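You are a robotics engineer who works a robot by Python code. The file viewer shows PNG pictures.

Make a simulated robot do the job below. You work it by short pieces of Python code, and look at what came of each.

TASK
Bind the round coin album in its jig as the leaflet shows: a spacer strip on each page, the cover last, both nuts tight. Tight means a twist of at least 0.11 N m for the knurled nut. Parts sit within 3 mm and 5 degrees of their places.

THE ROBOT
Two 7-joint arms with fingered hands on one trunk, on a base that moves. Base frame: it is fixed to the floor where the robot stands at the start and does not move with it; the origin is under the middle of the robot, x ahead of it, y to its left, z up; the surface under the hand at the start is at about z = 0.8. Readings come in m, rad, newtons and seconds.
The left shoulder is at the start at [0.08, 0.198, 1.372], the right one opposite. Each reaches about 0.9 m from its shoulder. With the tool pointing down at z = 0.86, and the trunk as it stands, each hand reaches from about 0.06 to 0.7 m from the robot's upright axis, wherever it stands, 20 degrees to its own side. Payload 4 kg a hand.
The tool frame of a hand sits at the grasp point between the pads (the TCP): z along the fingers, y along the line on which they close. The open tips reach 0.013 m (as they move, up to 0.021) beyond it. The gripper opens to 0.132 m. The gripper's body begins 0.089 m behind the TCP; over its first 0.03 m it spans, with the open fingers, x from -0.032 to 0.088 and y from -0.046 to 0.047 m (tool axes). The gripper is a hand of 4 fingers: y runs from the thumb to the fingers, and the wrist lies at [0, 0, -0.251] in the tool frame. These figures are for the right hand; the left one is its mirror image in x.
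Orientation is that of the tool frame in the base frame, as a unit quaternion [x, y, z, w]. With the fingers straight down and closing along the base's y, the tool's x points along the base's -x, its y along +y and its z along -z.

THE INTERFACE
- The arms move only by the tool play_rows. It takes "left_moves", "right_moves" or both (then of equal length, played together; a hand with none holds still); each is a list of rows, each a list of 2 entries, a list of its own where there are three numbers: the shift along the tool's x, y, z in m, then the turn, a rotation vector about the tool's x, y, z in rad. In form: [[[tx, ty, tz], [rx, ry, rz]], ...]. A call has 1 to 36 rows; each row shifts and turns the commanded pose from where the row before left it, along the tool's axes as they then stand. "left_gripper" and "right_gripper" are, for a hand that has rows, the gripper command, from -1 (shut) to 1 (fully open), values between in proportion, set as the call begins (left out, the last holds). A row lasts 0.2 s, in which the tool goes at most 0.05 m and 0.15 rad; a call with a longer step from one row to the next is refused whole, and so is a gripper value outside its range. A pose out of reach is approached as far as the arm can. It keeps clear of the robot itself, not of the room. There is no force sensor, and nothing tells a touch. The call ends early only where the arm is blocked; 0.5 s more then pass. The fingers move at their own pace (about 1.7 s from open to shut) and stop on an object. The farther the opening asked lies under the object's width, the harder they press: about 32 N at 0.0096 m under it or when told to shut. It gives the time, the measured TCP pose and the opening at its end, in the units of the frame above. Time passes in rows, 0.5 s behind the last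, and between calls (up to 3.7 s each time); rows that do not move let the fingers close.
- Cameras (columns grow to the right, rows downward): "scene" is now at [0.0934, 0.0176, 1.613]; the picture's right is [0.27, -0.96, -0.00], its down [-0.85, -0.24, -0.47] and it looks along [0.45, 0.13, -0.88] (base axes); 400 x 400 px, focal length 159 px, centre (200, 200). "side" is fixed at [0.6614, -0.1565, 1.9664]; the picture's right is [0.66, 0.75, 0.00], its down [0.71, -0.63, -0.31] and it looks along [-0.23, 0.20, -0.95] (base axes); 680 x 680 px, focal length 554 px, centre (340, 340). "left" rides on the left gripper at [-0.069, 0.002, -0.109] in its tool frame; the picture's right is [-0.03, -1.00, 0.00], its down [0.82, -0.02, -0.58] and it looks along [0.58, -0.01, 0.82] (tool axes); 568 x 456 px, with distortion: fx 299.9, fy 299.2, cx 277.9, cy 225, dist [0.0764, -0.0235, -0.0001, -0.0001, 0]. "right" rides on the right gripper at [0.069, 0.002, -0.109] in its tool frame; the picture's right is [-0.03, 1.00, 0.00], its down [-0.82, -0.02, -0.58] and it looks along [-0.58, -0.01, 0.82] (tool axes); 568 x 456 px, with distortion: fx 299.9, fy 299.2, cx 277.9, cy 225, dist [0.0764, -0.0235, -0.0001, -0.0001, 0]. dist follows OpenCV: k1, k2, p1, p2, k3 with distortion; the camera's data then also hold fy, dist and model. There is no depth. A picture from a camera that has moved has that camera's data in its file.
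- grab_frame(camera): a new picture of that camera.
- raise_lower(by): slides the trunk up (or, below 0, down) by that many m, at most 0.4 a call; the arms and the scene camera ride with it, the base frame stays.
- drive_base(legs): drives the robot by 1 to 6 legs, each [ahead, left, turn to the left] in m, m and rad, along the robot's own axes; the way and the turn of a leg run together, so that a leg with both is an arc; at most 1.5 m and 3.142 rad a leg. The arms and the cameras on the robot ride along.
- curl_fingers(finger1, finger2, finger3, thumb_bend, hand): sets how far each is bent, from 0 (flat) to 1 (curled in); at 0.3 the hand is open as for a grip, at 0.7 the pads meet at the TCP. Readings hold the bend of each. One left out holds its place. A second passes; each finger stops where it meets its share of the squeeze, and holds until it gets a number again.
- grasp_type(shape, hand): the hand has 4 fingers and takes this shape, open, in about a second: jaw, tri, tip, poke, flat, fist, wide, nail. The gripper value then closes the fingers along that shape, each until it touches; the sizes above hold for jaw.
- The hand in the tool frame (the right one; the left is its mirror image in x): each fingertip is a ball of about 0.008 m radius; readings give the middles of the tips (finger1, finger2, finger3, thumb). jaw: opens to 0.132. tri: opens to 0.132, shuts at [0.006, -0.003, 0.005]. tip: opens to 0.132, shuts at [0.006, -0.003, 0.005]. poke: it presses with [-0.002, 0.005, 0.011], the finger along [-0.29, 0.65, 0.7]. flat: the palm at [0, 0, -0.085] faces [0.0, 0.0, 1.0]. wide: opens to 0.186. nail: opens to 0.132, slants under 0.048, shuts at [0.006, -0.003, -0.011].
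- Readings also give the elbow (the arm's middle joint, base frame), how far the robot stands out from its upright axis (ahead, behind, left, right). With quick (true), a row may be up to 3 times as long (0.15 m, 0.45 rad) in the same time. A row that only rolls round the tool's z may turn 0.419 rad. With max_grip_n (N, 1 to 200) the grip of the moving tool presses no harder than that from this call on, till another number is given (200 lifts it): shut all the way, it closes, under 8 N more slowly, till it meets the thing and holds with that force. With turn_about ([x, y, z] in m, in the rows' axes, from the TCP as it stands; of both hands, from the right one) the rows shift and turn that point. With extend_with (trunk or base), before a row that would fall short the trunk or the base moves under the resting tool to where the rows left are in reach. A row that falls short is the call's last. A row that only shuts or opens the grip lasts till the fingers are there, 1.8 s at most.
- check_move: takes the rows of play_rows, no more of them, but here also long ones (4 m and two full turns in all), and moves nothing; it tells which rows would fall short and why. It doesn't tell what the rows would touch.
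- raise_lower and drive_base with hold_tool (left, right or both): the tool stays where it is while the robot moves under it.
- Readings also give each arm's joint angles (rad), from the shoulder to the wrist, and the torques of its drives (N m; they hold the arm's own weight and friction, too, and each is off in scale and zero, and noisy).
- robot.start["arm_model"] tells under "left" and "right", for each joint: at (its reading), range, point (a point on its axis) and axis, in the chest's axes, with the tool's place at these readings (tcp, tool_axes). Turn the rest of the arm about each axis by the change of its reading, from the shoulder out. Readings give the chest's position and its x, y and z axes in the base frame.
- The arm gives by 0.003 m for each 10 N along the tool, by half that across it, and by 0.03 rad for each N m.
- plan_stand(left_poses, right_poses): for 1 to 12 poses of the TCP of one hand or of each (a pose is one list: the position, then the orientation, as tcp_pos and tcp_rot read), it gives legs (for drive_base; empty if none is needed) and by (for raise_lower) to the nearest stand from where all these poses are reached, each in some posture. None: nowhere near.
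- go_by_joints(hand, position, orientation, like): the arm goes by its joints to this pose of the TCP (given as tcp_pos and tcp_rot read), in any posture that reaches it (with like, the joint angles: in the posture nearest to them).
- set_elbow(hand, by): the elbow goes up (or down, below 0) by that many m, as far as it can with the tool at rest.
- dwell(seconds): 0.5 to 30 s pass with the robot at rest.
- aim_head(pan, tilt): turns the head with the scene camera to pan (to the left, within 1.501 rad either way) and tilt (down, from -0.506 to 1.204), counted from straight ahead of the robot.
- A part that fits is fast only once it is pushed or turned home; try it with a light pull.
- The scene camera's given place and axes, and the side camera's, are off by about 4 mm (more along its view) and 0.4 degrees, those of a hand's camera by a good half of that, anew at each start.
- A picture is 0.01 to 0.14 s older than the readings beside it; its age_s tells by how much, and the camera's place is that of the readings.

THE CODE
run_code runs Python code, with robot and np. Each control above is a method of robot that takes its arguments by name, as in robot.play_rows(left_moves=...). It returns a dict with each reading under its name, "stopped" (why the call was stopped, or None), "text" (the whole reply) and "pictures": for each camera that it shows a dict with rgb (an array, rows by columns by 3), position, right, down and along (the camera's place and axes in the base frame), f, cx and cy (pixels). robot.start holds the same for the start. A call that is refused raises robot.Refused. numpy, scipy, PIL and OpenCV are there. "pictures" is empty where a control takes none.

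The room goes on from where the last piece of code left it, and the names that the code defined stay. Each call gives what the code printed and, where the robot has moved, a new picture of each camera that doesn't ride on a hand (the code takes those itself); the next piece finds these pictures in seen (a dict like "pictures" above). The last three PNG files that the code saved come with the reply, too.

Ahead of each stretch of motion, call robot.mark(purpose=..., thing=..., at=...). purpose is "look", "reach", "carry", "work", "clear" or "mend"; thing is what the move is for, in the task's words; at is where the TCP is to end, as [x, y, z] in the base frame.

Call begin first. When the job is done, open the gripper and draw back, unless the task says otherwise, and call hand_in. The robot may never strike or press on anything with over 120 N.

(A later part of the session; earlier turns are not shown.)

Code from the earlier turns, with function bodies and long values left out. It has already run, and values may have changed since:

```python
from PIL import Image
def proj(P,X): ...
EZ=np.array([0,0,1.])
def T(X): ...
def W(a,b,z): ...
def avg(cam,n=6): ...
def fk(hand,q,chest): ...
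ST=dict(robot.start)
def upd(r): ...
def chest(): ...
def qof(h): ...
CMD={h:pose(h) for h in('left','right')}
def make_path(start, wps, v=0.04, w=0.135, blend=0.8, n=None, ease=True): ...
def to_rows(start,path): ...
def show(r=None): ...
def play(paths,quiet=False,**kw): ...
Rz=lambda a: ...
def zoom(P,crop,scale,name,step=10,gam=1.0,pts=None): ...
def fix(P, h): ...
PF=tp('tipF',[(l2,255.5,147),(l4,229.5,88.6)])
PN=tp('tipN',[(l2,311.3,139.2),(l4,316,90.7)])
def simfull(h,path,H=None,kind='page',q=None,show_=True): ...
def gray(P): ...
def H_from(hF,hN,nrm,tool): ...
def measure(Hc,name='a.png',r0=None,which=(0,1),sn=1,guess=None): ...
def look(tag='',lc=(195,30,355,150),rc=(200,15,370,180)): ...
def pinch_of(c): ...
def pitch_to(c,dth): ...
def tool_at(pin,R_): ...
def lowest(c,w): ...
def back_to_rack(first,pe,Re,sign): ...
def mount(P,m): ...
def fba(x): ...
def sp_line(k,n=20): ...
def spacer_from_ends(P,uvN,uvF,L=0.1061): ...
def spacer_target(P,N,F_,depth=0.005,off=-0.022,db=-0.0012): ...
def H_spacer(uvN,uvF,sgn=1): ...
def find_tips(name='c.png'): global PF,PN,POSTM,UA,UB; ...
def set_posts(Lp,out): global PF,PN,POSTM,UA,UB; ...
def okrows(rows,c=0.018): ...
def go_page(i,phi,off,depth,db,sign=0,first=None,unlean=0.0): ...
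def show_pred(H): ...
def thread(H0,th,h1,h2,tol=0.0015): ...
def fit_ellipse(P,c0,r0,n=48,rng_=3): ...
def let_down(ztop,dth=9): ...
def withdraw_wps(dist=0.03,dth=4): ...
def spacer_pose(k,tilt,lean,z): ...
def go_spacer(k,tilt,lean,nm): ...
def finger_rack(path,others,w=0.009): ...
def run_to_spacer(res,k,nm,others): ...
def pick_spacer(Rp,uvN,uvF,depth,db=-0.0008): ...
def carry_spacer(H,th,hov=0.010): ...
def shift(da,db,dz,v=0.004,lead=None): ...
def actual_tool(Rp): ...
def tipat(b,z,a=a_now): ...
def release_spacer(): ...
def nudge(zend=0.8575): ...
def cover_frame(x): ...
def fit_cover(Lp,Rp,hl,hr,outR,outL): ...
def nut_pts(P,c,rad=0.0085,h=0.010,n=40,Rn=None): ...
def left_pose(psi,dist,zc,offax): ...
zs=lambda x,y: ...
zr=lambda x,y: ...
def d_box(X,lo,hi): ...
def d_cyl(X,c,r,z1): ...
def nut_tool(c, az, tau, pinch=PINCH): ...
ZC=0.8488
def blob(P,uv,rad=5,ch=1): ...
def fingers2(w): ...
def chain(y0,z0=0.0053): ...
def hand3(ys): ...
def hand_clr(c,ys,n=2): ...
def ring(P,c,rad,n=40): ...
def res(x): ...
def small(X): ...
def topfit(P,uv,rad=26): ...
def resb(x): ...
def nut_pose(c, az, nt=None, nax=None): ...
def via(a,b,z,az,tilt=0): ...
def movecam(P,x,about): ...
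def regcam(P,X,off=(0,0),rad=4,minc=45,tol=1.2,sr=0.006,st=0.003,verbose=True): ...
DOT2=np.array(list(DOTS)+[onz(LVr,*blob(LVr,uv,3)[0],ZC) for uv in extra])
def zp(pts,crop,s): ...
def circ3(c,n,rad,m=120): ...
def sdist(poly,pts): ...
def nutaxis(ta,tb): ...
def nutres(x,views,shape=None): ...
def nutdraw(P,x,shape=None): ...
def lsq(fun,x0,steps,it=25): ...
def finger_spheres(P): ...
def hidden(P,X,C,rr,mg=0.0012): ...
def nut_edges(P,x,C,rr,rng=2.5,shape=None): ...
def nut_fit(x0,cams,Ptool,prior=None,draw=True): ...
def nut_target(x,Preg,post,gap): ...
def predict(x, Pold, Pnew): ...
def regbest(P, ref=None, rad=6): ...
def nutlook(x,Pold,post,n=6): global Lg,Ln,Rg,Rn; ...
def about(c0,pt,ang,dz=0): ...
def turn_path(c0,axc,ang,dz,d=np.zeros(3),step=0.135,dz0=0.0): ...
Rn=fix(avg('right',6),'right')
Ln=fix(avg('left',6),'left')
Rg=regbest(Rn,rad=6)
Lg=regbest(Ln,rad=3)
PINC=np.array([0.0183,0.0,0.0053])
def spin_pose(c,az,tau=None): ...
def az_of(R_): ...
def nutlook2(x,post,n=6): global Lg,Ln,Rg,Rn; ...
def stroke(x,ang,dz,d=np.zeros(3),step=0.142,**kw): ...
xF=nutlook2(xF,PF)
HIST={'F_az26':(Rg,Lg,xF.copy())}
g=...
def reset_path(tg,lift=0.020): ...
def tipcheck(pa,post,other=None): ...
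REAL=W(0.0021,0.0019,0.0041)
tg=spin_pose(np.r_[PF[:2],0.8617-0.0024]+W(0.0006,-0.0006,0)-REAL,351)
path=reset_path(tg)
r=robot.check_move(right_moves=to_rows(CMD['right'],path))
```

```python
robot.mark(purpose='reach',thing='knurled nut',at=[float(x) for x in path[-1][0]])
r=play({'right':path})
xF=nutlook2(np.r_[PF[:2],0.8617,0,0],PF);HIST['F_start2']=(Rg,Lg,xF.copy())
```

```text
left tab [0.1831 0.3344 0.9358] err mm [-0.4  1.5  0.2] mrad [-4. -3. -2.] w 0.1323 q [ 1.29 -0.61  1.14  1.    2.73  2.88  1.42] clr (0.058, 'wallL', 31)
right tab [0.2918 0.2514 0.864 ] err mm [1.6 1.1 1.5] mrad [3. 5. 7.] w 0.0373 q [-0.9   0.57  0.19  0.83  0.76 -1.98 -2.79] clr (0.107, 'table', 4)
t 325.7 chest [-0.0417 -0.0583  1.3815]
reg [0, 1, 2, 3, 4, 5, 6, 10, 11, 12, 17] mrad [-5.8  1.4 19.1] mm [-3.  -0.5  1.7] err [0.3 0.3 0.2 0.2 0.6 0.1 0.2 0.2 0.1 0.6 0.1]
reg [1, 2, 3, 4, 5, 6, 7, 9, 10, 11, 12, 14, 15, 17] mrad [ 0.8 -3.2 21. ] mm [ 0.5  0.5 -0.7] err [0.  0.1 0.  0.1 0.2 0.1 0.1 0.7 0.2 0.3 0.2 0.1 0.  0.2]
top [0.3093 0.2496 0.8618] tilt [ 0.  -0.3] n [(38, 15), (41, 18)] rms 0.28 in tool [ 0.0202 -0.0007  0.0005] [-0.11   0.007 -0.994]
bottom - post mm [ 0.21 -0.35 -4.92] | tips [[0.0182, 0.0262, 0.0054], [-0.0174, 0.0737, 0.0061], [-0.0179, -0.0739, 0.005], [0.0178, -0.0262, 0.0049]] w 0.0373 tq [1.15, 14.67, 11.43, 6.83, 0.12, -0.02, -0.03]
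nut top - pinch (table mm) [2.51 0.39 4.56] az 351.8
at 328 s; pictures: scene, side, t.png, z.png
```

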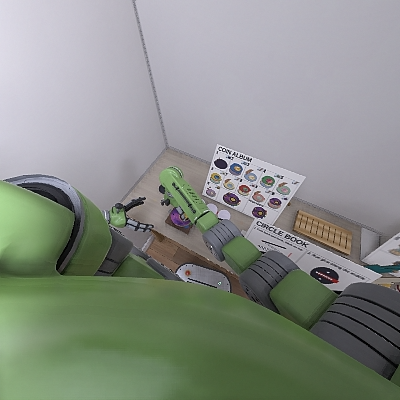

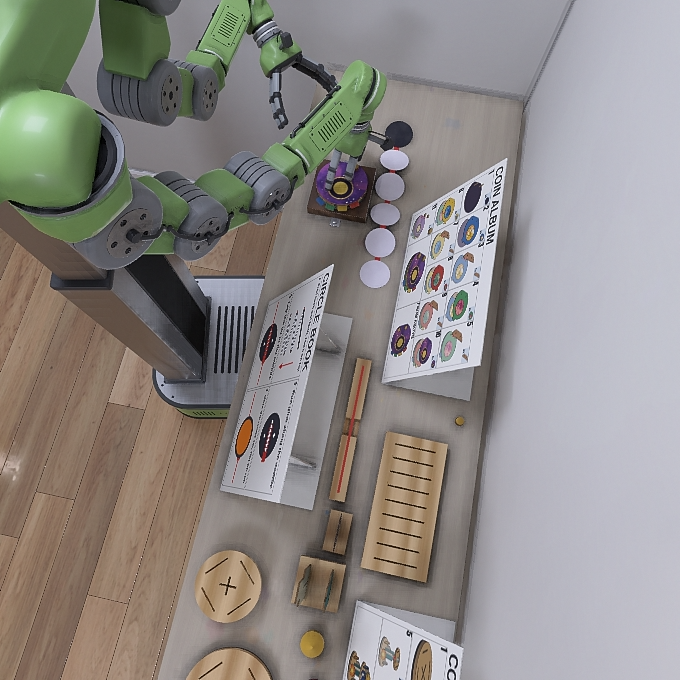

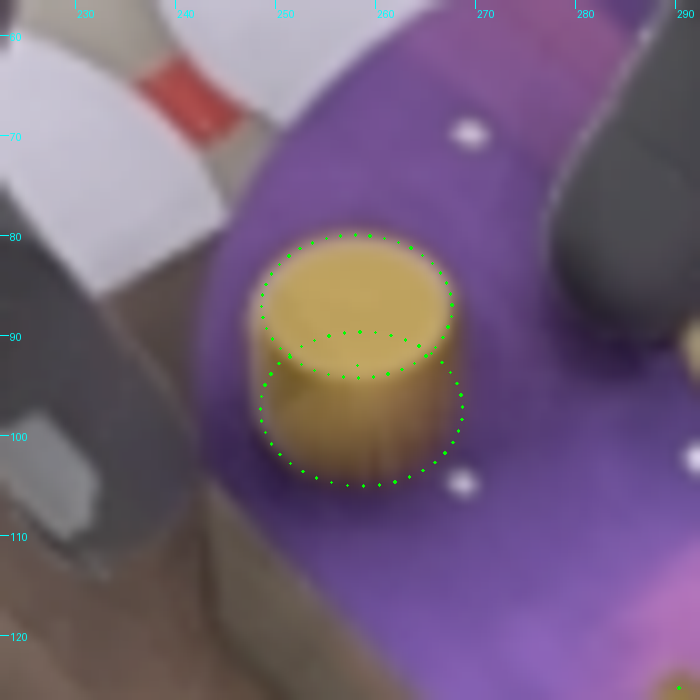

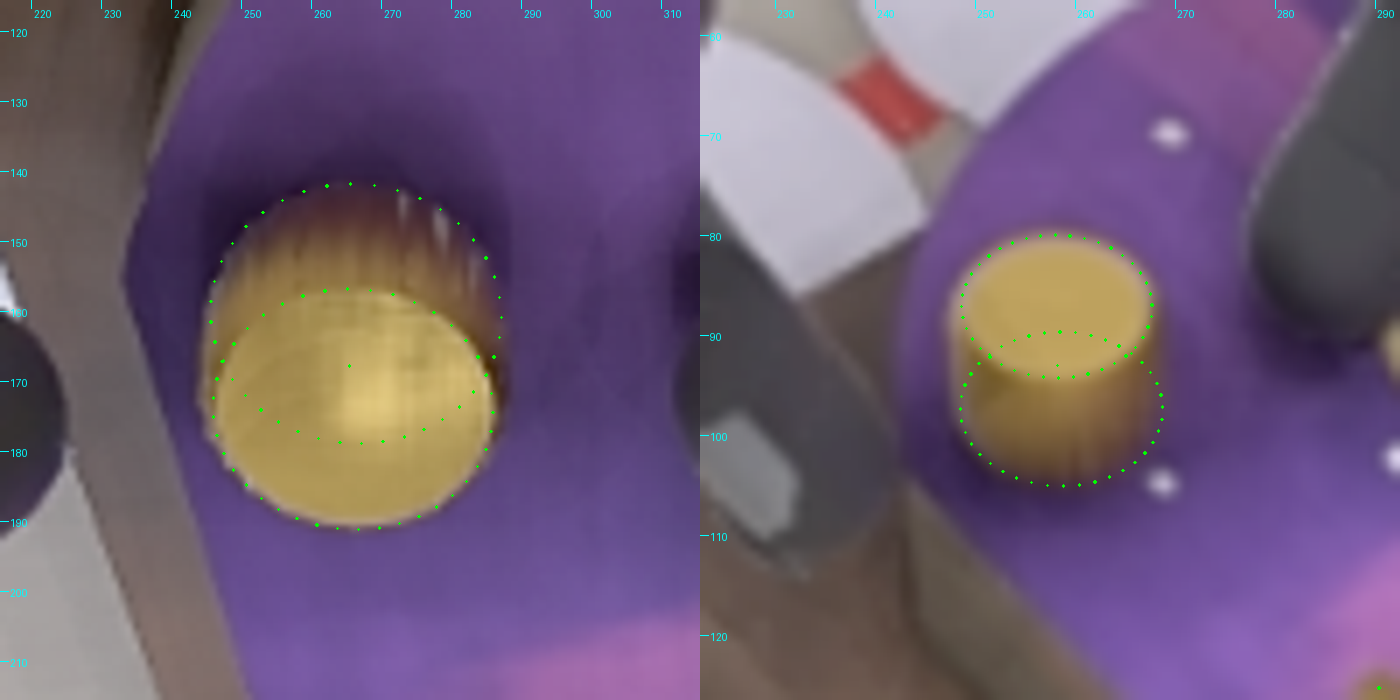

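```python
c0=CMD['right']
r=play({'right':[(c0[0]+W(0.0012,0.0005,0.001),c0[1]),(c0[0]+W(0.0023,0.001,0.0017),c0[1])]},quiet=True)
r=upd(robot.curl_fingers(finger1=0.70,thumb_bend=0.70,hand='right'));show(r)
print(ST['right_bend'])
xF=nutlook2(xF,PF);HIST['F_grip2']=(Rg,Lg,xF.copy())
```

```text
left tab [0.1833 0.3347 0.9356] err mm [-0.2  1.8  0. ] mrad [-1. -3. -2.] w 0.1323 q [ 1.29 -0.61  1.14  1.    2.73  2.88  1.42] clr (0.058, 'wallL', 31)
right tab [0.2958 0.2525 0.8664] err mm [3.3 1.3 2.2] mrad [6. 6. 5.] w 0.0108 q [-0.89  0.58  0.19  0.83  0.76 -1.98 -2.79] clr (0.109, 'table', 4)
t 331.2 chest [-0.0416 -0.0578  1.3814]
[0.64, 0.3, 0.3, 0.7]
reg [0, 1, 3, 4, 5, 6, 9, 10, 11, 12, 13] mrad [-12.2   2.8   8.1] mm [-2.4  0.8  1.5] err [0.3 0.2 0.1 0.8 0.2 0.1 0.6 0.2 0.2 0.5 0.6]
reg [1, 2, 3, 4, 5, 6, 7, 10, 11, 12, 14, 15, 17] mrad [-2.2 -1.8 10.4] mm [ 1.6  1.5 -0.8] err [0.6 0.  0.  0.1 0.2 0.  0.2 0.1 0.3 0.2 0.1 0.1 0.2]
top [0.3093 0.2497 0.8616] tilt [-0.1 -0.2] n [(24, 14), (24, 12)] rms 0.25 in tool [0.0163 0.0022 0.0026] [-0.116  0.009 -0.993]
bottom - post mm [ 0.32 -0.26 -5.11] | tips [[0.0177, 0.0161, 0.0069], [-0.0174, 0.0737, 0.0061], [-0.0179, -0.0739, 0.005], [0.0183, -0.0098, 0.0067]] w 0.0108 tq [0.96, 13.55, 10.7, 6.5, 0.24, -0.46, 0.04]
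nut top - pinch (table mm) [-1.98 -1.86  2.94] az 351.0
at 331 s; pictures: scene, side, t.png, z.png
```

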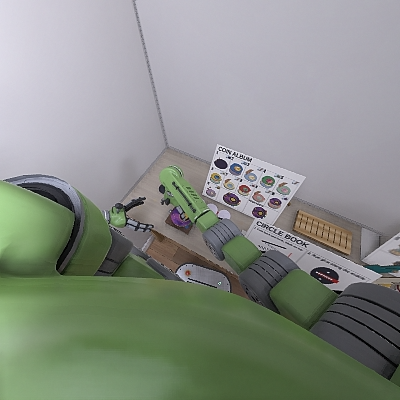

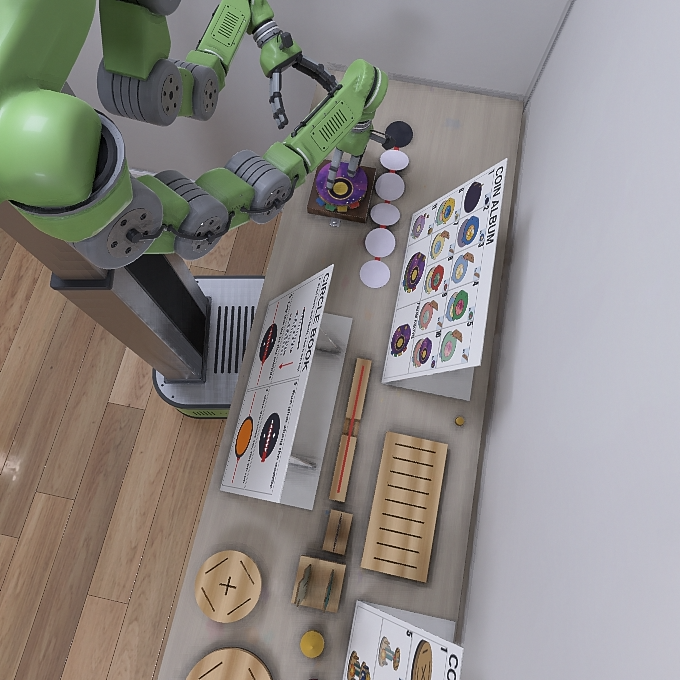

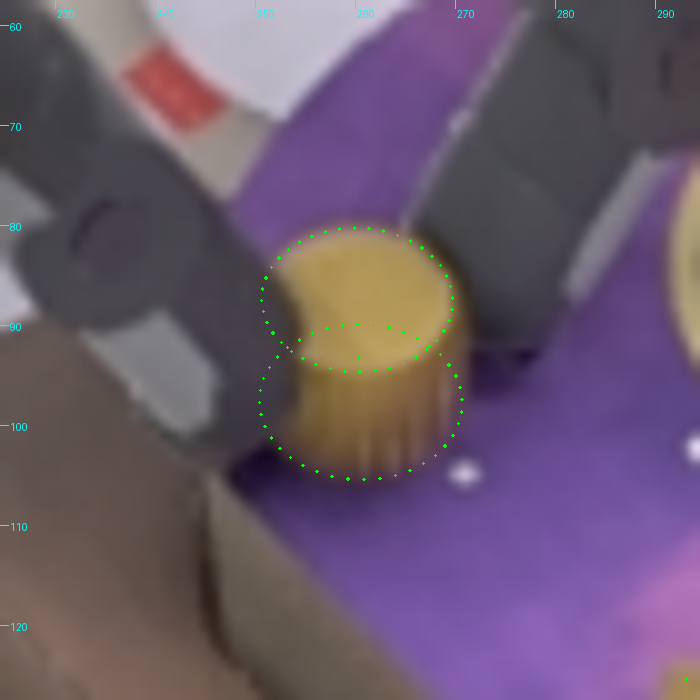

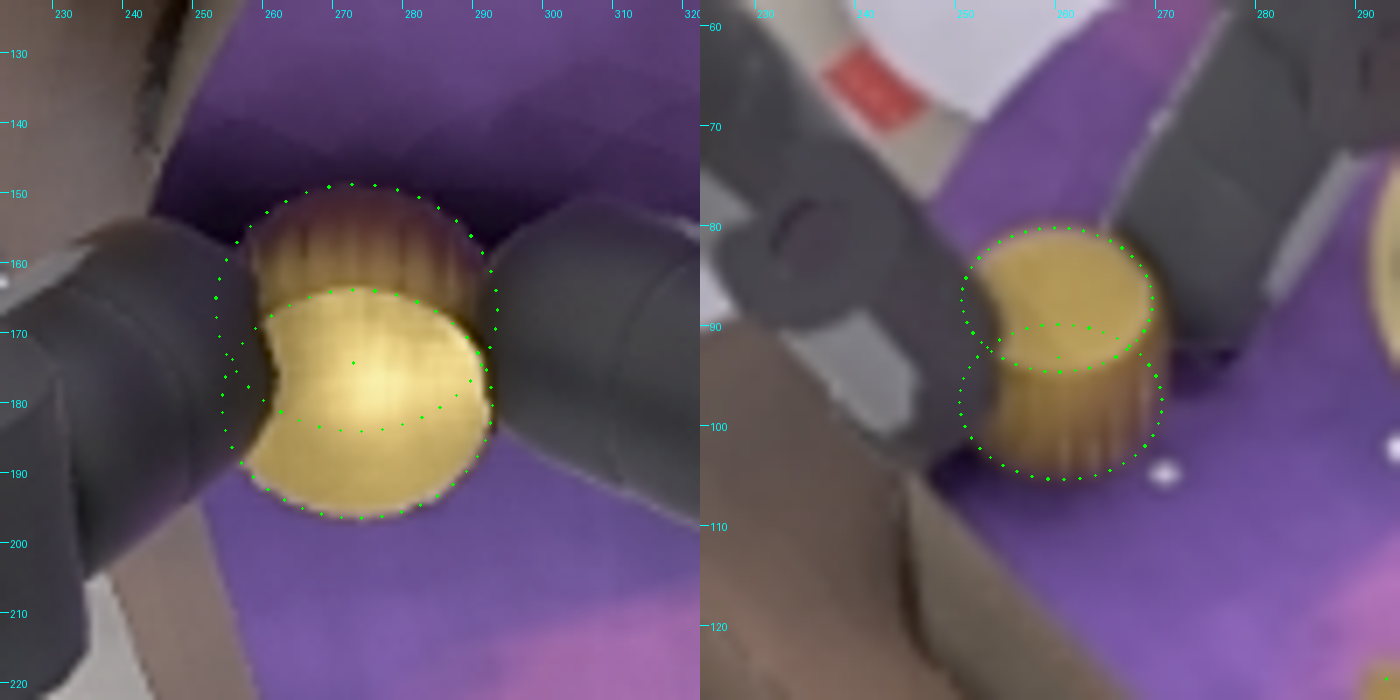

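```python
def stroke(x,ang,dz,d=np.zeros(3),step=0.142,center=True,**kw):
    c0=CMD['right'];nt=(x[:3]-Rg['toolp'])@Rg['toolR'];axc=c0[0]+c0[1]@nt
    pa=turn_path(c0,axc,np.radians(ang),dz,step=step)
    dx=np.array([nt[0]-(PINC[0]-0.114*(PINC[2]-nt[2])),0,0])*center
    pa=[(p+(d+R_@dx)*min(1,(i+1)/4),R_) for i,(p,R_) in enumerate(pa)]
    rows=simfull('right',pa,None,show_=0);print('q end',np.round(rows[-1][7],2),'dx',dx[0])
    sub=pa[::-1][::int(np.ceil(len(pa)/36))][::-1]
    r=robot.check_move(right_moves=to_rows(CMD['right'],sub));assert r['text'].startswith('every'),r['text']
    robot.mark(purpose='work',thing='knurled nut',at=[float(v) for v in pa[-1][0]])
    return play({'right':pa},**kw)
r=stroke(xF,328,-0.0010,d=W(0,0.0014,0))
xF=nutlook2(xF,PF);HIST['F_end2']=(Rg,Lg,xF.copy());print(ST['right_bend'])
```

```text
rows 42 min clr (0.093, 'alb', 8) part 9 col 0.093 e 0.0001 dq 0.15
q end [-0.91  0.51  0.6   0.31  0.65 -1.82  2.85] dx -0.0016783493383639644
left tab [0.1835 0.3343 0.9366] err mm [0.  1.4 1. ] mrad [-1. -2. -2.] w 0.1323 q [ 1.29 -0.62  1.14  1.    2.73  2.88  1.42] clr (0.058, 'wallL', 31)
right tab [0.2934 0.2455 0.8658] err mm [2.5 2.3 2.4] mrad [ 1. 12.  6.] w 0.0095 q [-0.91  0.52  0.69  0.16  0.6  -1.74  2.81] clr (0.11, 'table', 4)
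t 340.9 chest [-0.0434 -0.0573  1.3823]
reg [0, 1, 2, 3, 4, 5, 6, 9, 10, 11, 14, 15, 16, 17] mrad [-3.7  1.  -4. ] mm [-0.9 -1.6  1.6] err [0.4 0.3 0.1 0.1 0.7 0.2 0.2 0.5 0.1 0.  0.2 0.1 0.1 0.3]
reg [0, 2, 3, 4, 5, 6, 7, 9, 10, 12, 13, 15] mrad [1.1 0.5 0.9] mm [ 1.7  1.2 -0.6] err [0.1 0.  0.2 0.2 0.1 0.1 0.  0.1 0.3 0.4 0.  0.1]
top [0.3085 0.2494 0.8602] tilt [-0.2 -0.1] n [(18, 14), (3, 5)] rms 0.22 in tool [0.0169 0.0026 0.0041] [-0.108 -0.001 -0.994]
bottom - post mm [-0.47 -0.58 -6.45] | tips [[0.0176, 0.0146, 0.0071], [-0.0174, 0.0737, 0.0061], [-0.0182, -0.0741, 0.0054], [0.019, -0.0095, 0.0059]] w 0.0095 tq [1.26, 9.88, 8.98, 3.74, -0.01, -0.26, 0.01]
nut top - pinch (table mm) [-0.2  -2.93  1.3 ] az 22.5
[0.65, 0.3, 0.3, 0.7]
at 341 s; pictures: scene, side, t.png, z.png
```

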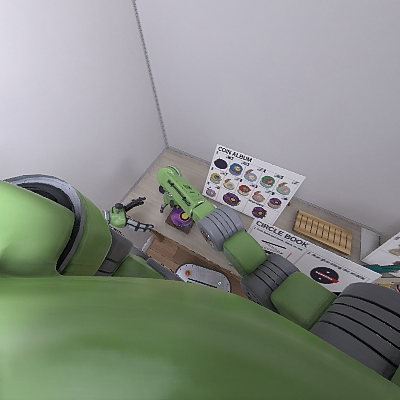

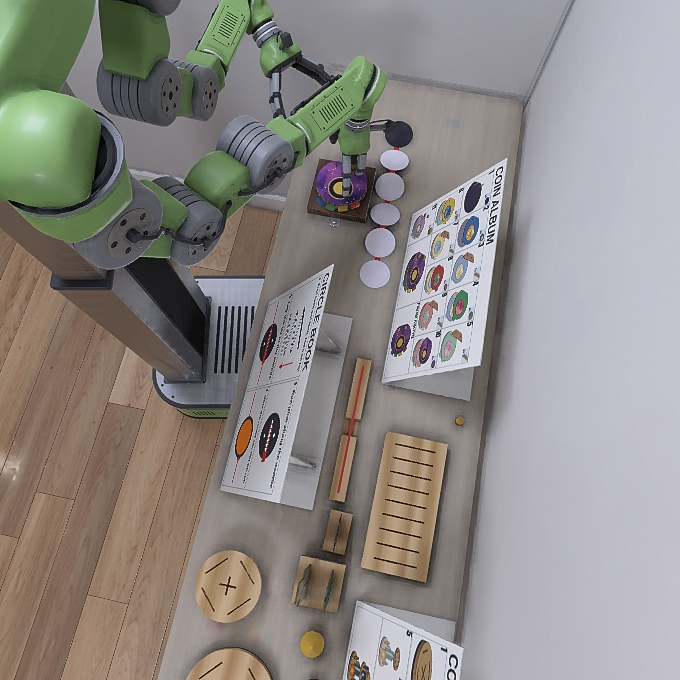

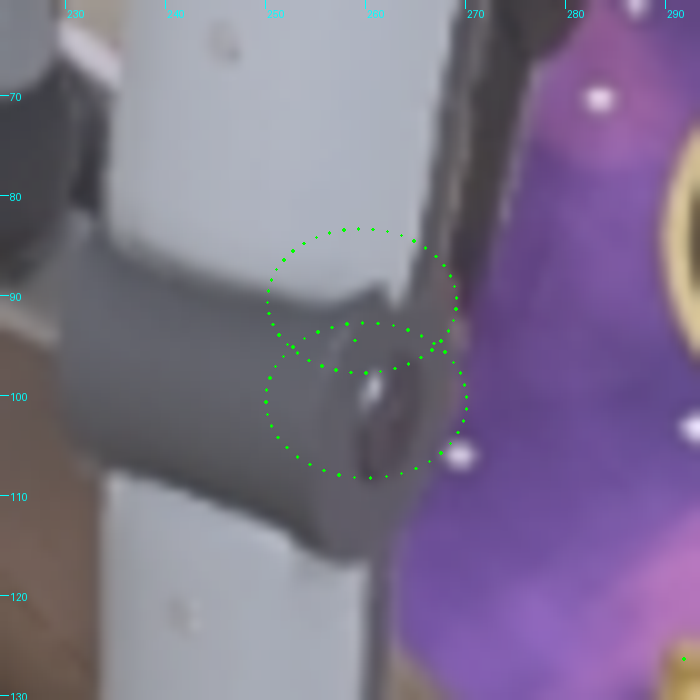

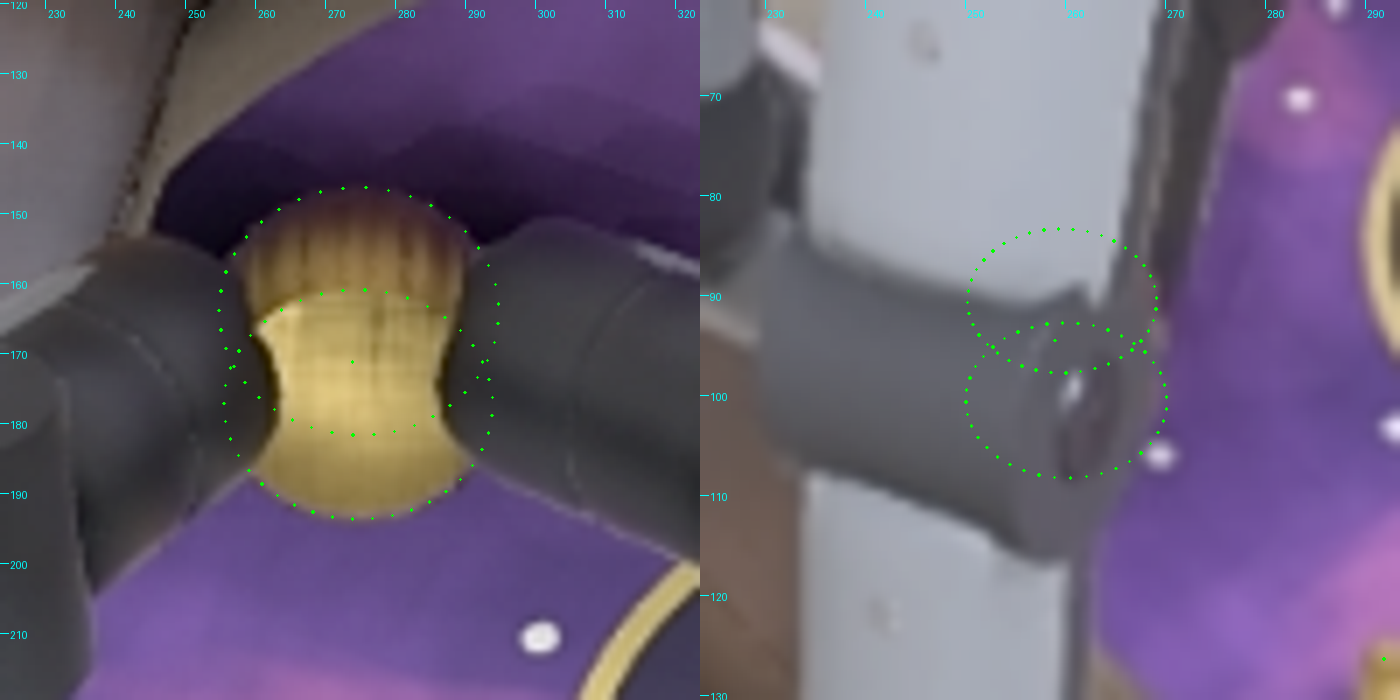

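```python
def album_disp(post):
    robot.grab_frame(camera='left');L0=fix(avg('left',4),'left');L1=regbest(L0,rad=3)
    d=L0['position']-L1['position'];B0=np.column_stack([L0[k] for k in('right','down','along')]);B1=np.column_stack([L1[k] for k in('right','down','along')])
    return (L0['position']+B0@B1.T@(post-L1['position'])-post)*[1,1,0]
def reopen(post,top,base,az=351,other=None,op=0.595):
    robot.mark(purpose='reach',thing='knurled nut',at=[float(v) for v in post])
    r=upd(robot.curl_fingers(finger1=op,thumb_bend=op,hand='right'));print(ST['right_bend'],ST['right_grip_width'],ST['right_joint torques'])
    assert ST['right_grip_width']>0.028
    D=album_disp(post);print('album disp',np.round(1000*T(D),1))
    tg=spin_pose(np.r_[post[:2],top]+D+base,az)
    path=reset_path(tg);tipcheck(path,post,other)
    r=robot.check_move(right_moves=to_rows(CMD['right'],path));assert r['text'].startswith('every'),r['text']
    robot.mark(purpose='reach',thing='knurled nut',at=[float(x) for x in path[-1][0]])
    r=play({'right':path})
    return nutlook2(np.r_[post[:2],top,0,0],post)
REAL=W(-0.0003,0.0015,0.0022)
BASE=W(0.0000,-0.0004,-0.0045)
xF=reopen(PF,0.8612,BASE,other=PN);HIST['F_start3']=(Rg,Lg,xF.copy())
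```

```text
[0.6, 0.3, 0.3, 0.6] 0.0357 [1.58, 15.15, 11.94, 6.64, 0.21, -0.14, -0.05]
reg [0, 2, 3, 4, 5, 6, 7, 9, 10, 11, 12, 14, 15, 16, 17] mrad [ 0.6 -2.  -3.9] mm [ 0.7  0.4 -0. ] err [0.2 0.  0.2 0.  0.1 0.1 0.4 0.  0.2 0.5 0.2 0.1 0.1 0.2 0.2]
album disp [-0.9 -0.4  0. ]
clear of nut, other, cover (mm) [ 4.7 12.4  0.2]
left tab [0.1841 0.3348 0.9361] err mm [0.7 1.9 0.5] mrad [-1. -4. -2.] w 0.1323 q [ 1.29 -0.61  1.14  1.    2.73  2.88  1.42] clr (0.057, 'wallL', 31)
right tab [0.2938 0.2544 0.8642] err mm [3.  2.4 0.2] mrad [6. 6. 0.] w 0.0373 q [-0.9   0.56  0.24  0.77  0.74 -1.95 -2.81] clr (0.108, 'table', 4)
t 347.6 chest [-0.0439 -0.0567  1.3822]
reg [0, 1, 2, 3, 4, 5, 6, 9, 10, 11, 12, 17] mrad [-5.5  0.1 -2.3] mm [-2.4  1.   1.1] err [0.5 0.5 0.1 0.2 0.6 0.2 0.1 0.5 0.1 0.1 0.6 0.1]
reg [1, 2, 3, 4, 5, 6, 7, 10, 11, 12, 14, 15, 17] mrad [ 0.2 -4.3 -2.3] mm [ 1.1 -0.  -0.8] err [0.1 0.2 0.1 0.3 0.3 0.1 0.2 0.1 0.2 0.4 0.1 0.1 0.2]
top [0.3089 0.2497 0.8608] tilt [-0.  -0.2] n [(40, 15), (40, 19)] rms 0.26 in tool [0.0172 0.0024 0.0018] [-0.109  0.004 -0.994]
bottom - post mm [-0.14 -0.26 -5.88] | tips [[0.0179, 0.0256, 0.0047], [-0.0174, 0.0737, 0.0061], [-0.0182, -0.0741, 0.0054], [0.0183, -0.0262, 0.0062]] w 0.0373 tq [0.88, 15.4, 11.49, 6.95, 0.09, -0.04, 0.03]
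nut top - pinch (table mm) [-1.05 -2.23  3.55] az 350.7
at 348 s; pictures: scene, side, t.png, z.png
```

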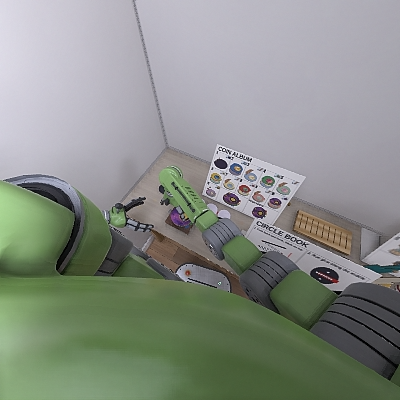

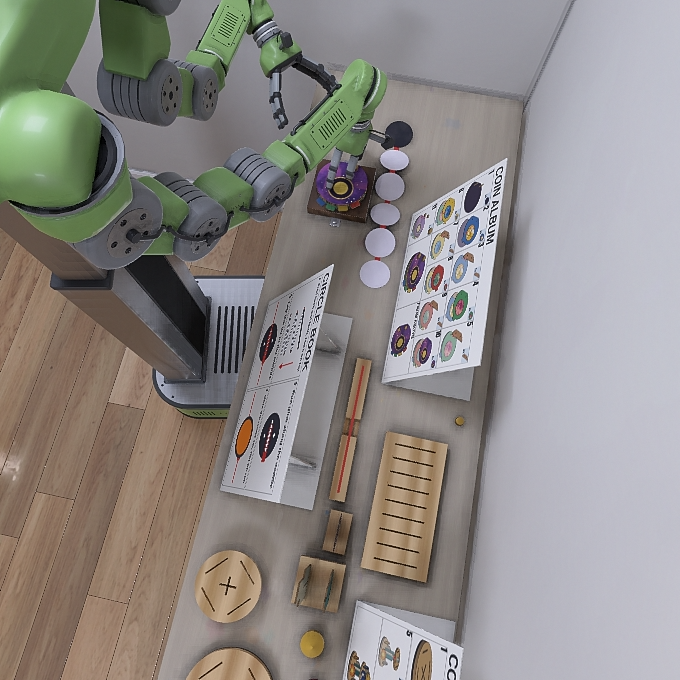

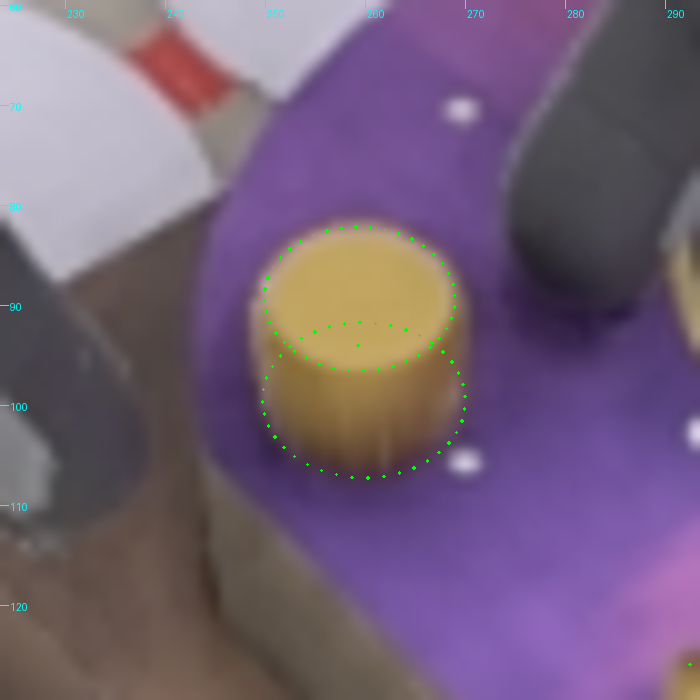

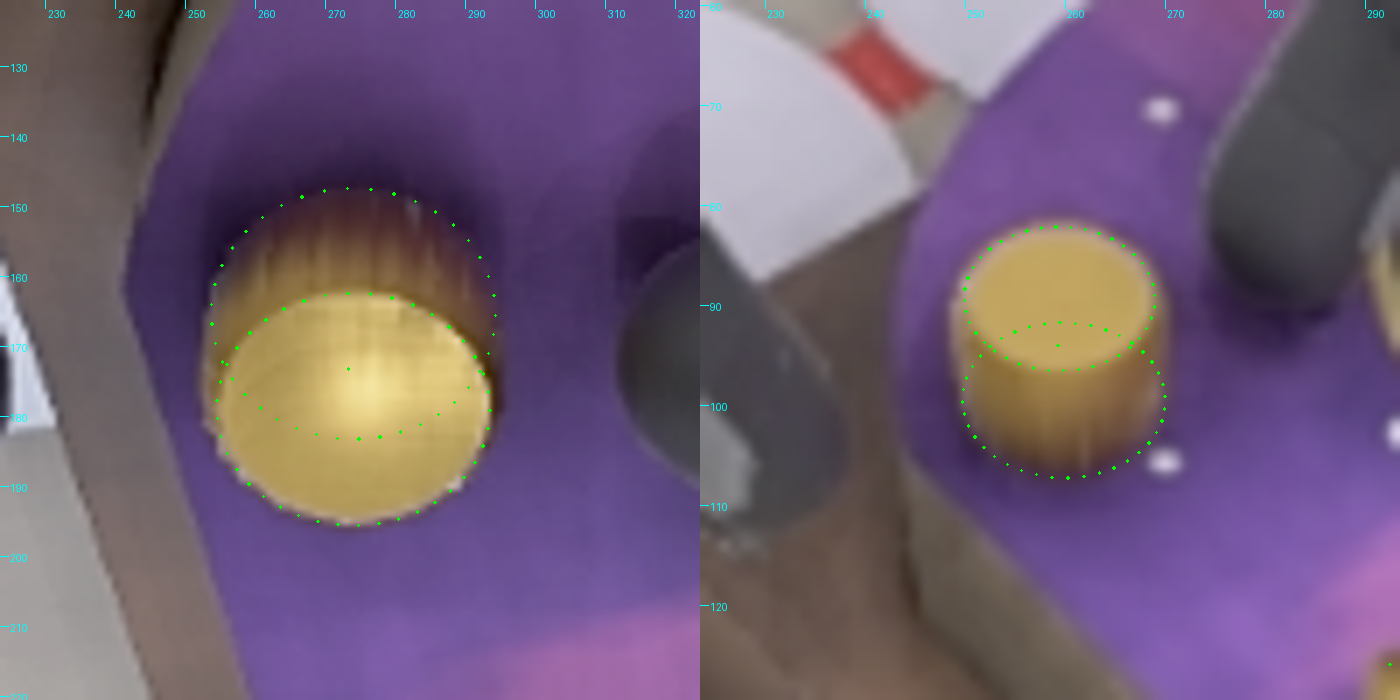

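```python
c0=CMD['right']
r=play({'right':[(c0[0]+W(-0.0003,0,0.0011),c0[1])]},quiet=True)
r=upd(robot.curl_fingers(finger1=0.70,thumb_bend=0.70,hand='right'));show(r)
print(ST['right_bend'])
xF=nutlook2(xF,PF);HIST['F_grip3']=(Rg,Lg,xF.copy())
```

```text
left tab [0.1839 0.3345 0.935 ] err mm [ 0.4  1.6 -0.6] mrad [-1. -4. -2.] w 0.1323 q [ 1.29 -0.61  1.14  1.    2.73  2.88  1.42] clr (0.057, 'wallL', 31)
right tab [0.2932 0.2533 0.8652] err mm [2.7 1.3 0.1] mrad [8. 8. 3.] w 0.0095 q [-0.9   0.56  0.25  0.78  0.74 -1.96 -2.8 ] clr (0.11, 'table', 4)
t 349.5 chest [-0.0439 -0.0566  1.3823]
[0.65, 0.3, 0.3, 0.7]
reg [0, 1, 3, 4, 5, 6, 9, 10, 11, 12, 13] mrad [-10.6   1.3   3.7] mm [-1.7  0.6  2.3] err [0.3 0.2 0.2 0.6 0.2 0.1 0.6 0.1 0.2 0.5 0.6]
reg [1, 2, 3, 4, 5, 6, 7, 10, 11, 12, 15, 17] mrad [-1.  -4.4  3.7] mm [ 1.1  0.8 -0.6] err [0.4 0.1 0.2 0.2 0.2 0.1 0.1 0.2 0.4 0.2 0.1 0.1]
top [0.3091 0.2496 0.8608] tilt [-0.1  0.2] n [(20, 12), (22, 12)] rms 0.26 in tool [0.0185 0.0033 0.0034] [-0.114 -0.002 -0.993]
bottom - post mm [ 0.06 -0.43 -5.87] | tips [[0.0168, 0.0154, 0.0073], [-0.0174, 0.0737, 0.0061], [-0.0182, -0.0741, 0.0054], [0.0182, -0.0098, 0.006]] w 0.0095 tq [1.04, 14.34, 10.19, 5.48, -0.03, -0.44, 0.0]
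nut top - pinch (table mm) [-0.13 -3.28  1.86] az 351.0
at 350 s; pictures: scene, side, t.png, z.png
```

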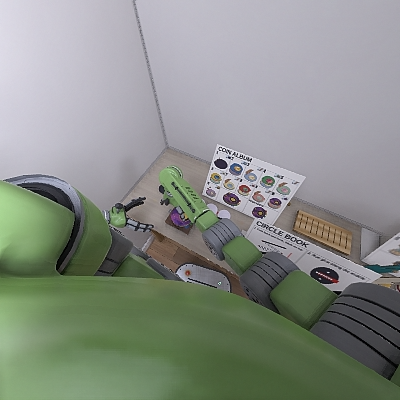

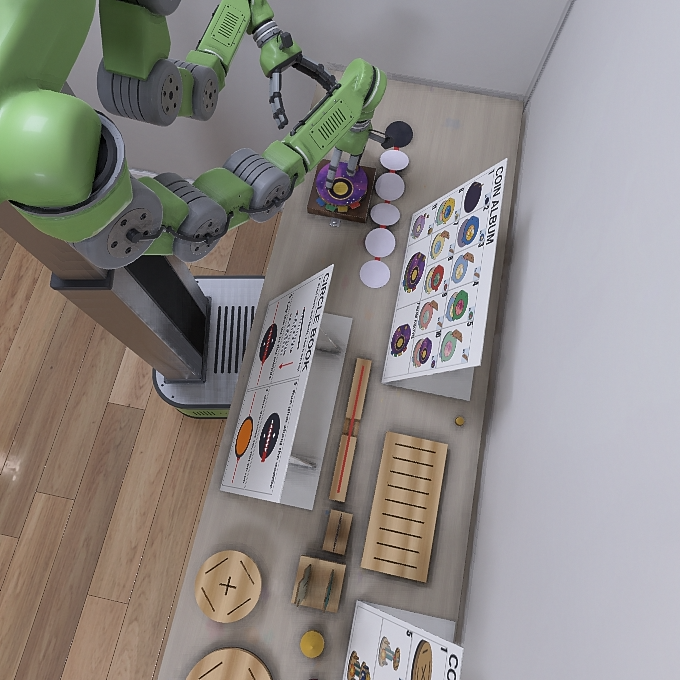

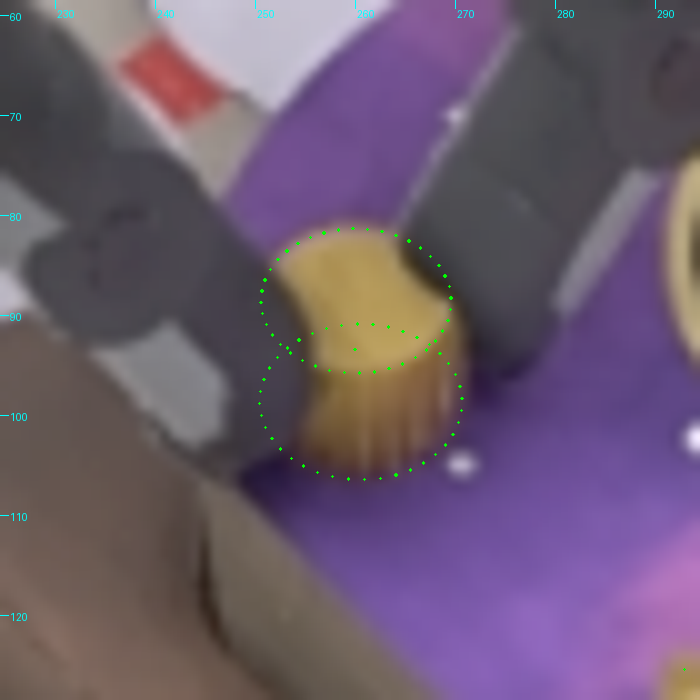

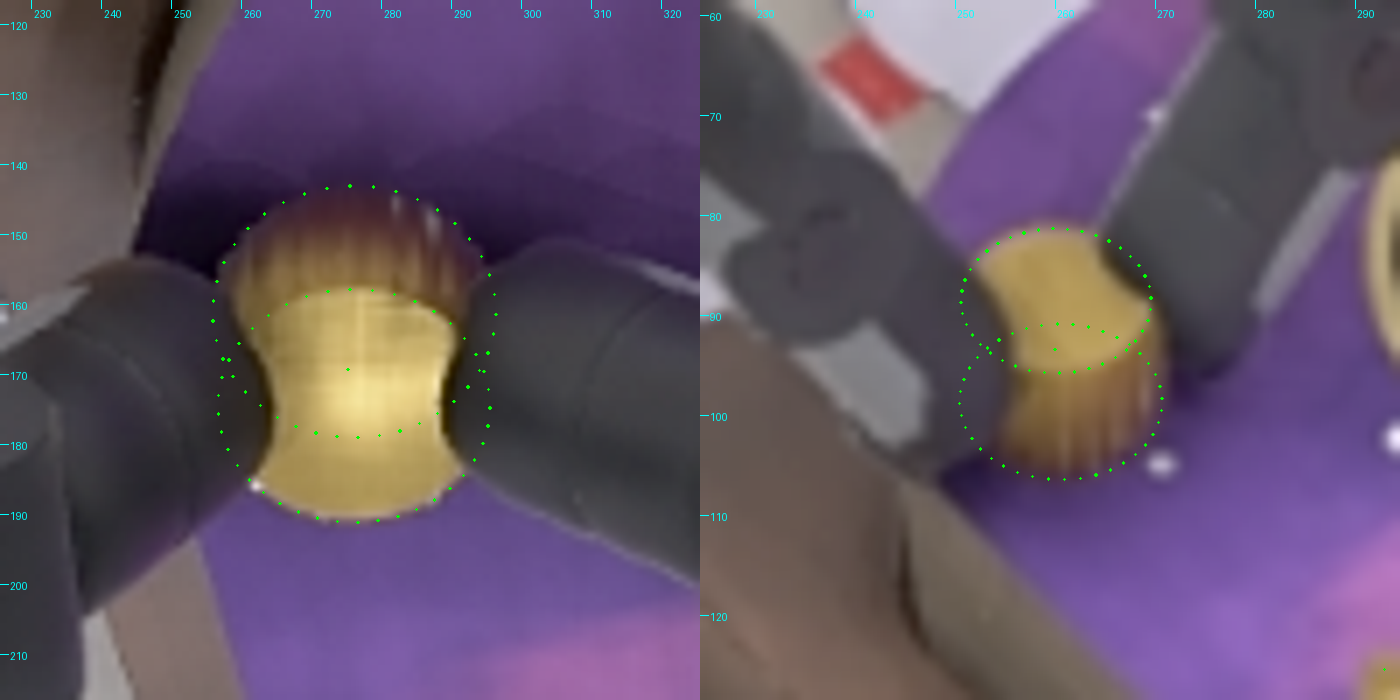

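```python
r=stroke(xF,165,-0.0001,d=W(0,0.0008,0))
xF=nutlook2(xF,PF);HIST['F_mid3']=(Rg,Lg,xF.copy());print(ST['right_bend'])
```

```text
rows 22 min clr (0.092, 'alb', 8) part 9 col 0.09 e 0.0001 dq 0.14
q end [-0.93  0.41  0.48  0.67  0.48 -1.82  0.03] dx 0.00038921120980536447
left tab [0.1837 0.3344 0.9351] err mm [ 0.2  1.5 -0.5] mrad [-1. -4. -2.] w 0.1323 q [ 1.29 -0.61  1.14  1.    2.73  2.88  1.42] clr (0.057, 'wallL', 31)
right tab [0.3287 0.2463 0.8671] err mm [3.2 1.  2.1] mrad [-0. -5.  6.] w 0.0079 q [-0.93  0.4   0.53  0.62  0.46 -1.81  0.04] clr (0.11, 'table', 4)
t 354.4 chest [-0.0442 -0.0567  1.3822]
reg [2, 3, 6, 7] mrad [ 0.9 -0.2 31.9] mm [-1.6  0.2  1.6] err [0.2 0.  0.2 0.1]
reg [2, 3, 4, 5, 6, 7, 9, 10, 11, 12, 13, 14, 15, 16, 17] mrad [ 0.8 -2.9 33.2] mm [-0.6  0.8 -0.3] err [0.1 0.1 0.1 0.2 0.1 0.1 0.9 0.  0.1 0.2 0.1 0.1 0.2 0.2 0.3]
top [0.3093 0.2499 0.8605] tilt [-0.4 -0.7] n [(15, 13), (12, 9)] rms 0.24 in tool [0.0159 0.0035 0.0052] [-0.111 -0.011 -0.994]
bottom - post mm [ 0.3  -0.02 -6.2 ] | tips [[0.0179, 0.0144, 0.0072], [-0.0174, 0.0737, 0.0061], [-0.0182, -0.0741, 0.0054], [0.0177, -0.0073, 0.0047]] w 0.0079 tq [2.31, 14.3, 11.74, 6.84, -0.37, -0.3, -0.08]
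nut top - pinch (table mm) [1.86 3.78 0.41] az 187.4
[0.65, 0.3, 0.3, 0.69]
at 354 s; pictures: scene, side, t.png, z.png
```

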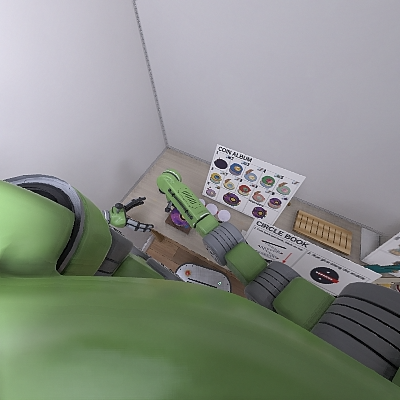

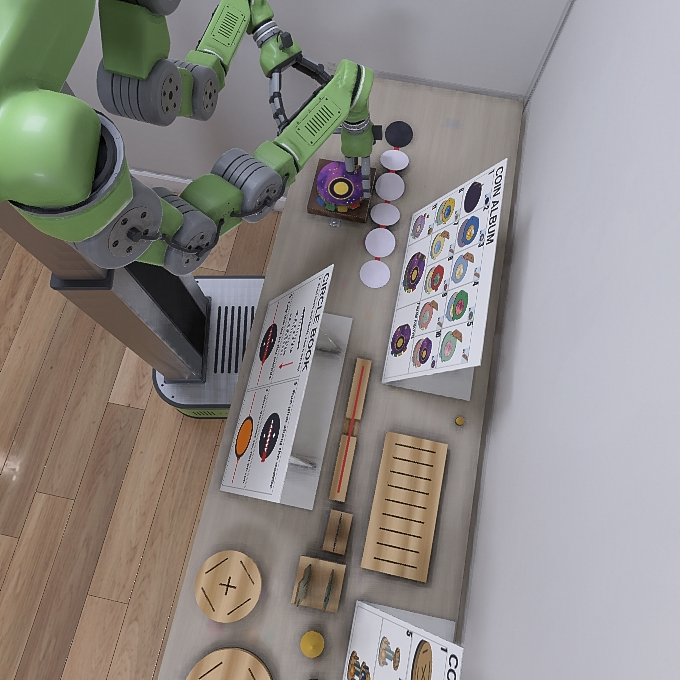

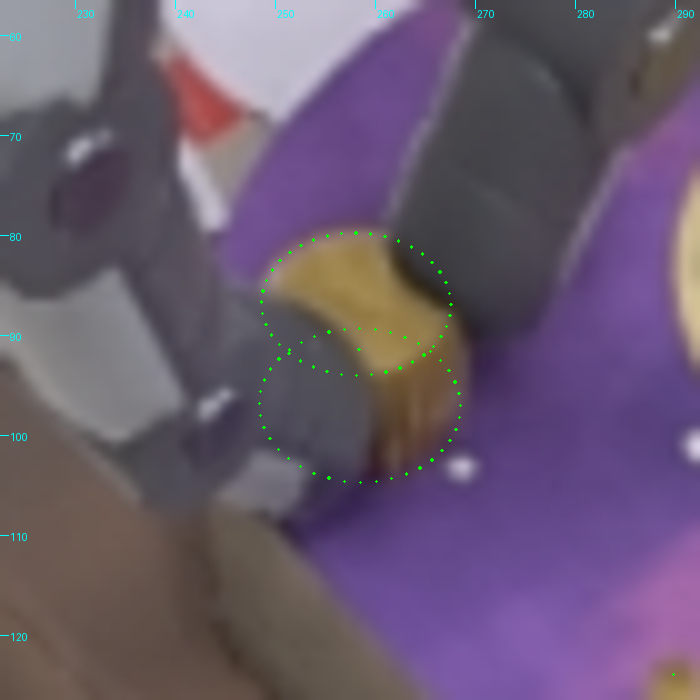

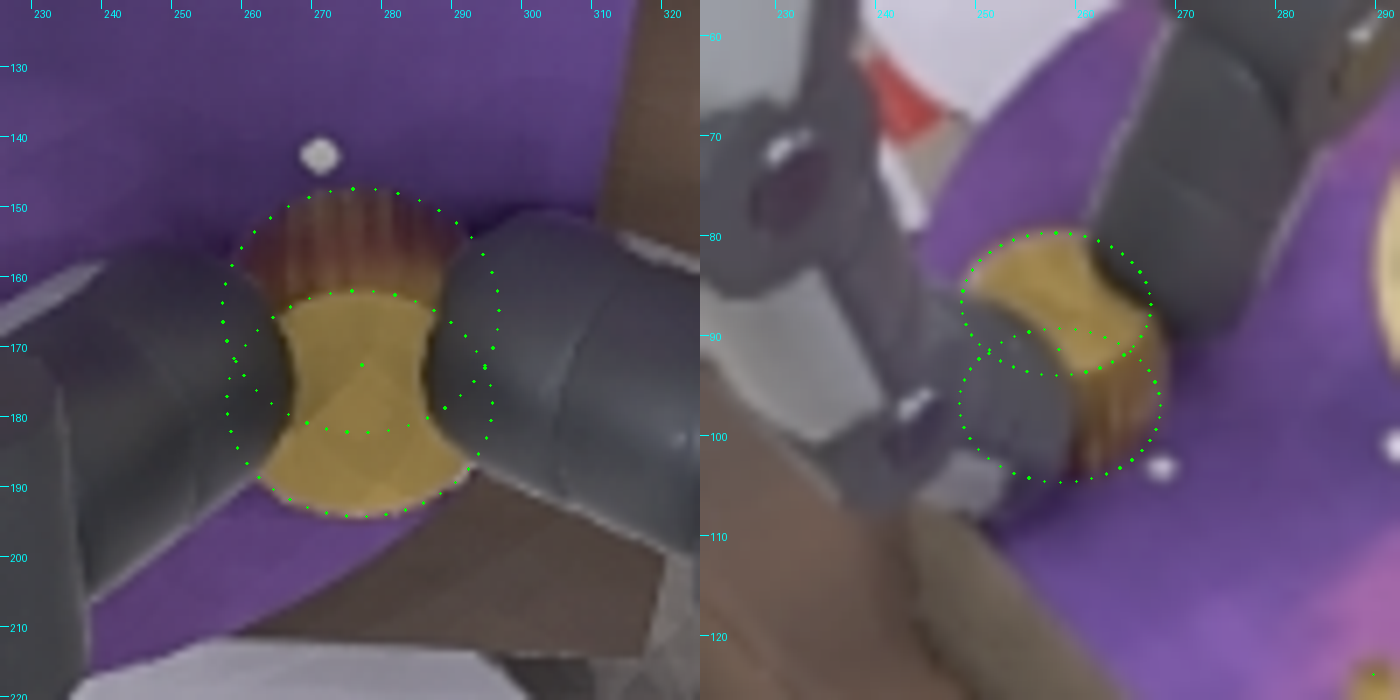

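```python
r=stroke(xF,163,-0.0008,d=W(-0.0008,0.0004,-0.0006))
xF=nutlook2(xF,PF);HIST['F_end3']=(Rg,Lg,xF.copy());print(ST['right_bend'])
p_,R_,pts,axs=fk('right',qof('right'),chest())
print('J^T up',np.round(np.cross(axs,p_-pts)@EZ,3),'axis.z_tool',np.round(axs@R_[:,2],2))
```

```text
rows 22 min clr (0.096, 'alb', 12) part 9 col 0.09 e 0.0001 dq 0.14
q end [-0.9   0.54  0.68  0.14  0.61 -1.74  2.8 ] dx -0.002355725165822095
left tab [0.184  0.3345 0.935 ] err mm [ 0.6  1.6 -0.6] mrad [ 1. -5. -3.] w 0.1323 q [ 1.29 -0.61  1.14  1.    2.73  2.88  1.42] clr (0.057, 'wallL', 31)
right tab [0.2953 0.2463 0.8666] err mm [3.6 2.3 2.7] mrad [ 2. 10.  6.] w 0.0075 q [-0.9   0.55  0.71  0.07  0.58 -1.69  2.78] clr (0.109, 'table', 4)
t 359.3 chest [-0.0437 -0.0566  1.3822]
reg [2, 3, 4, 5, 6, 10, 11, 14, 15, 16, 17] mrad [-2.5 -0.9 22.1] mm [-1.6  0.6  1. ] err [0.1 0.3 0.8 0.  0.2 0.2 0.3 0.3 0.2 0.2 0. ]
reg [0, 2, 3, 4, 5, 6, 7, 9, 10, 12, 13, 14, 15, 16, 17] mrad [-2.  -2.7 23.1] mm [ 0.9  0.3 -0.3] err [0.2 0.1 0.2 0.4 0.3 0.2 0.1 0.1 0.1 0.2 0.1 0.2 0.1 0.  0.1]
top [0.3086 0.2495 0.8601] tilt [-0.7 -0.6] n [(19, 10), (4, 9)] rms 0.29 in tool [0.0149 0.0034 0.0043] [-0.12   0.005 -0.993]
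bottom - post mm [-0.36 -0.45 -6.63] | tips [[0.0179, 0.0144, 0.0072], [-0.0174, 0.0737, 0.0061], [-0.0182, -0.0741, 0.0054], [0.0194, -0.008, 0.0056]] w 0.0075 tq [0.04, 12.56, 8.54, 4.07, 0.67, -0.58, -0.01]
nut top - pinch (table mm) [-1.6  -4.4   1.34] az 24.0
[0.65, 0.3, 0.3, 0.69]
J^T up [ 0.     0.527  0.439  0.269  0.017 -0.008  0.   ] axis.z_tool [ 0.99 -0.07 -0.07 -0.07  0.16  0.5   1.  ]
at 359 s; pictures: scene, side, t.png, z.png
```

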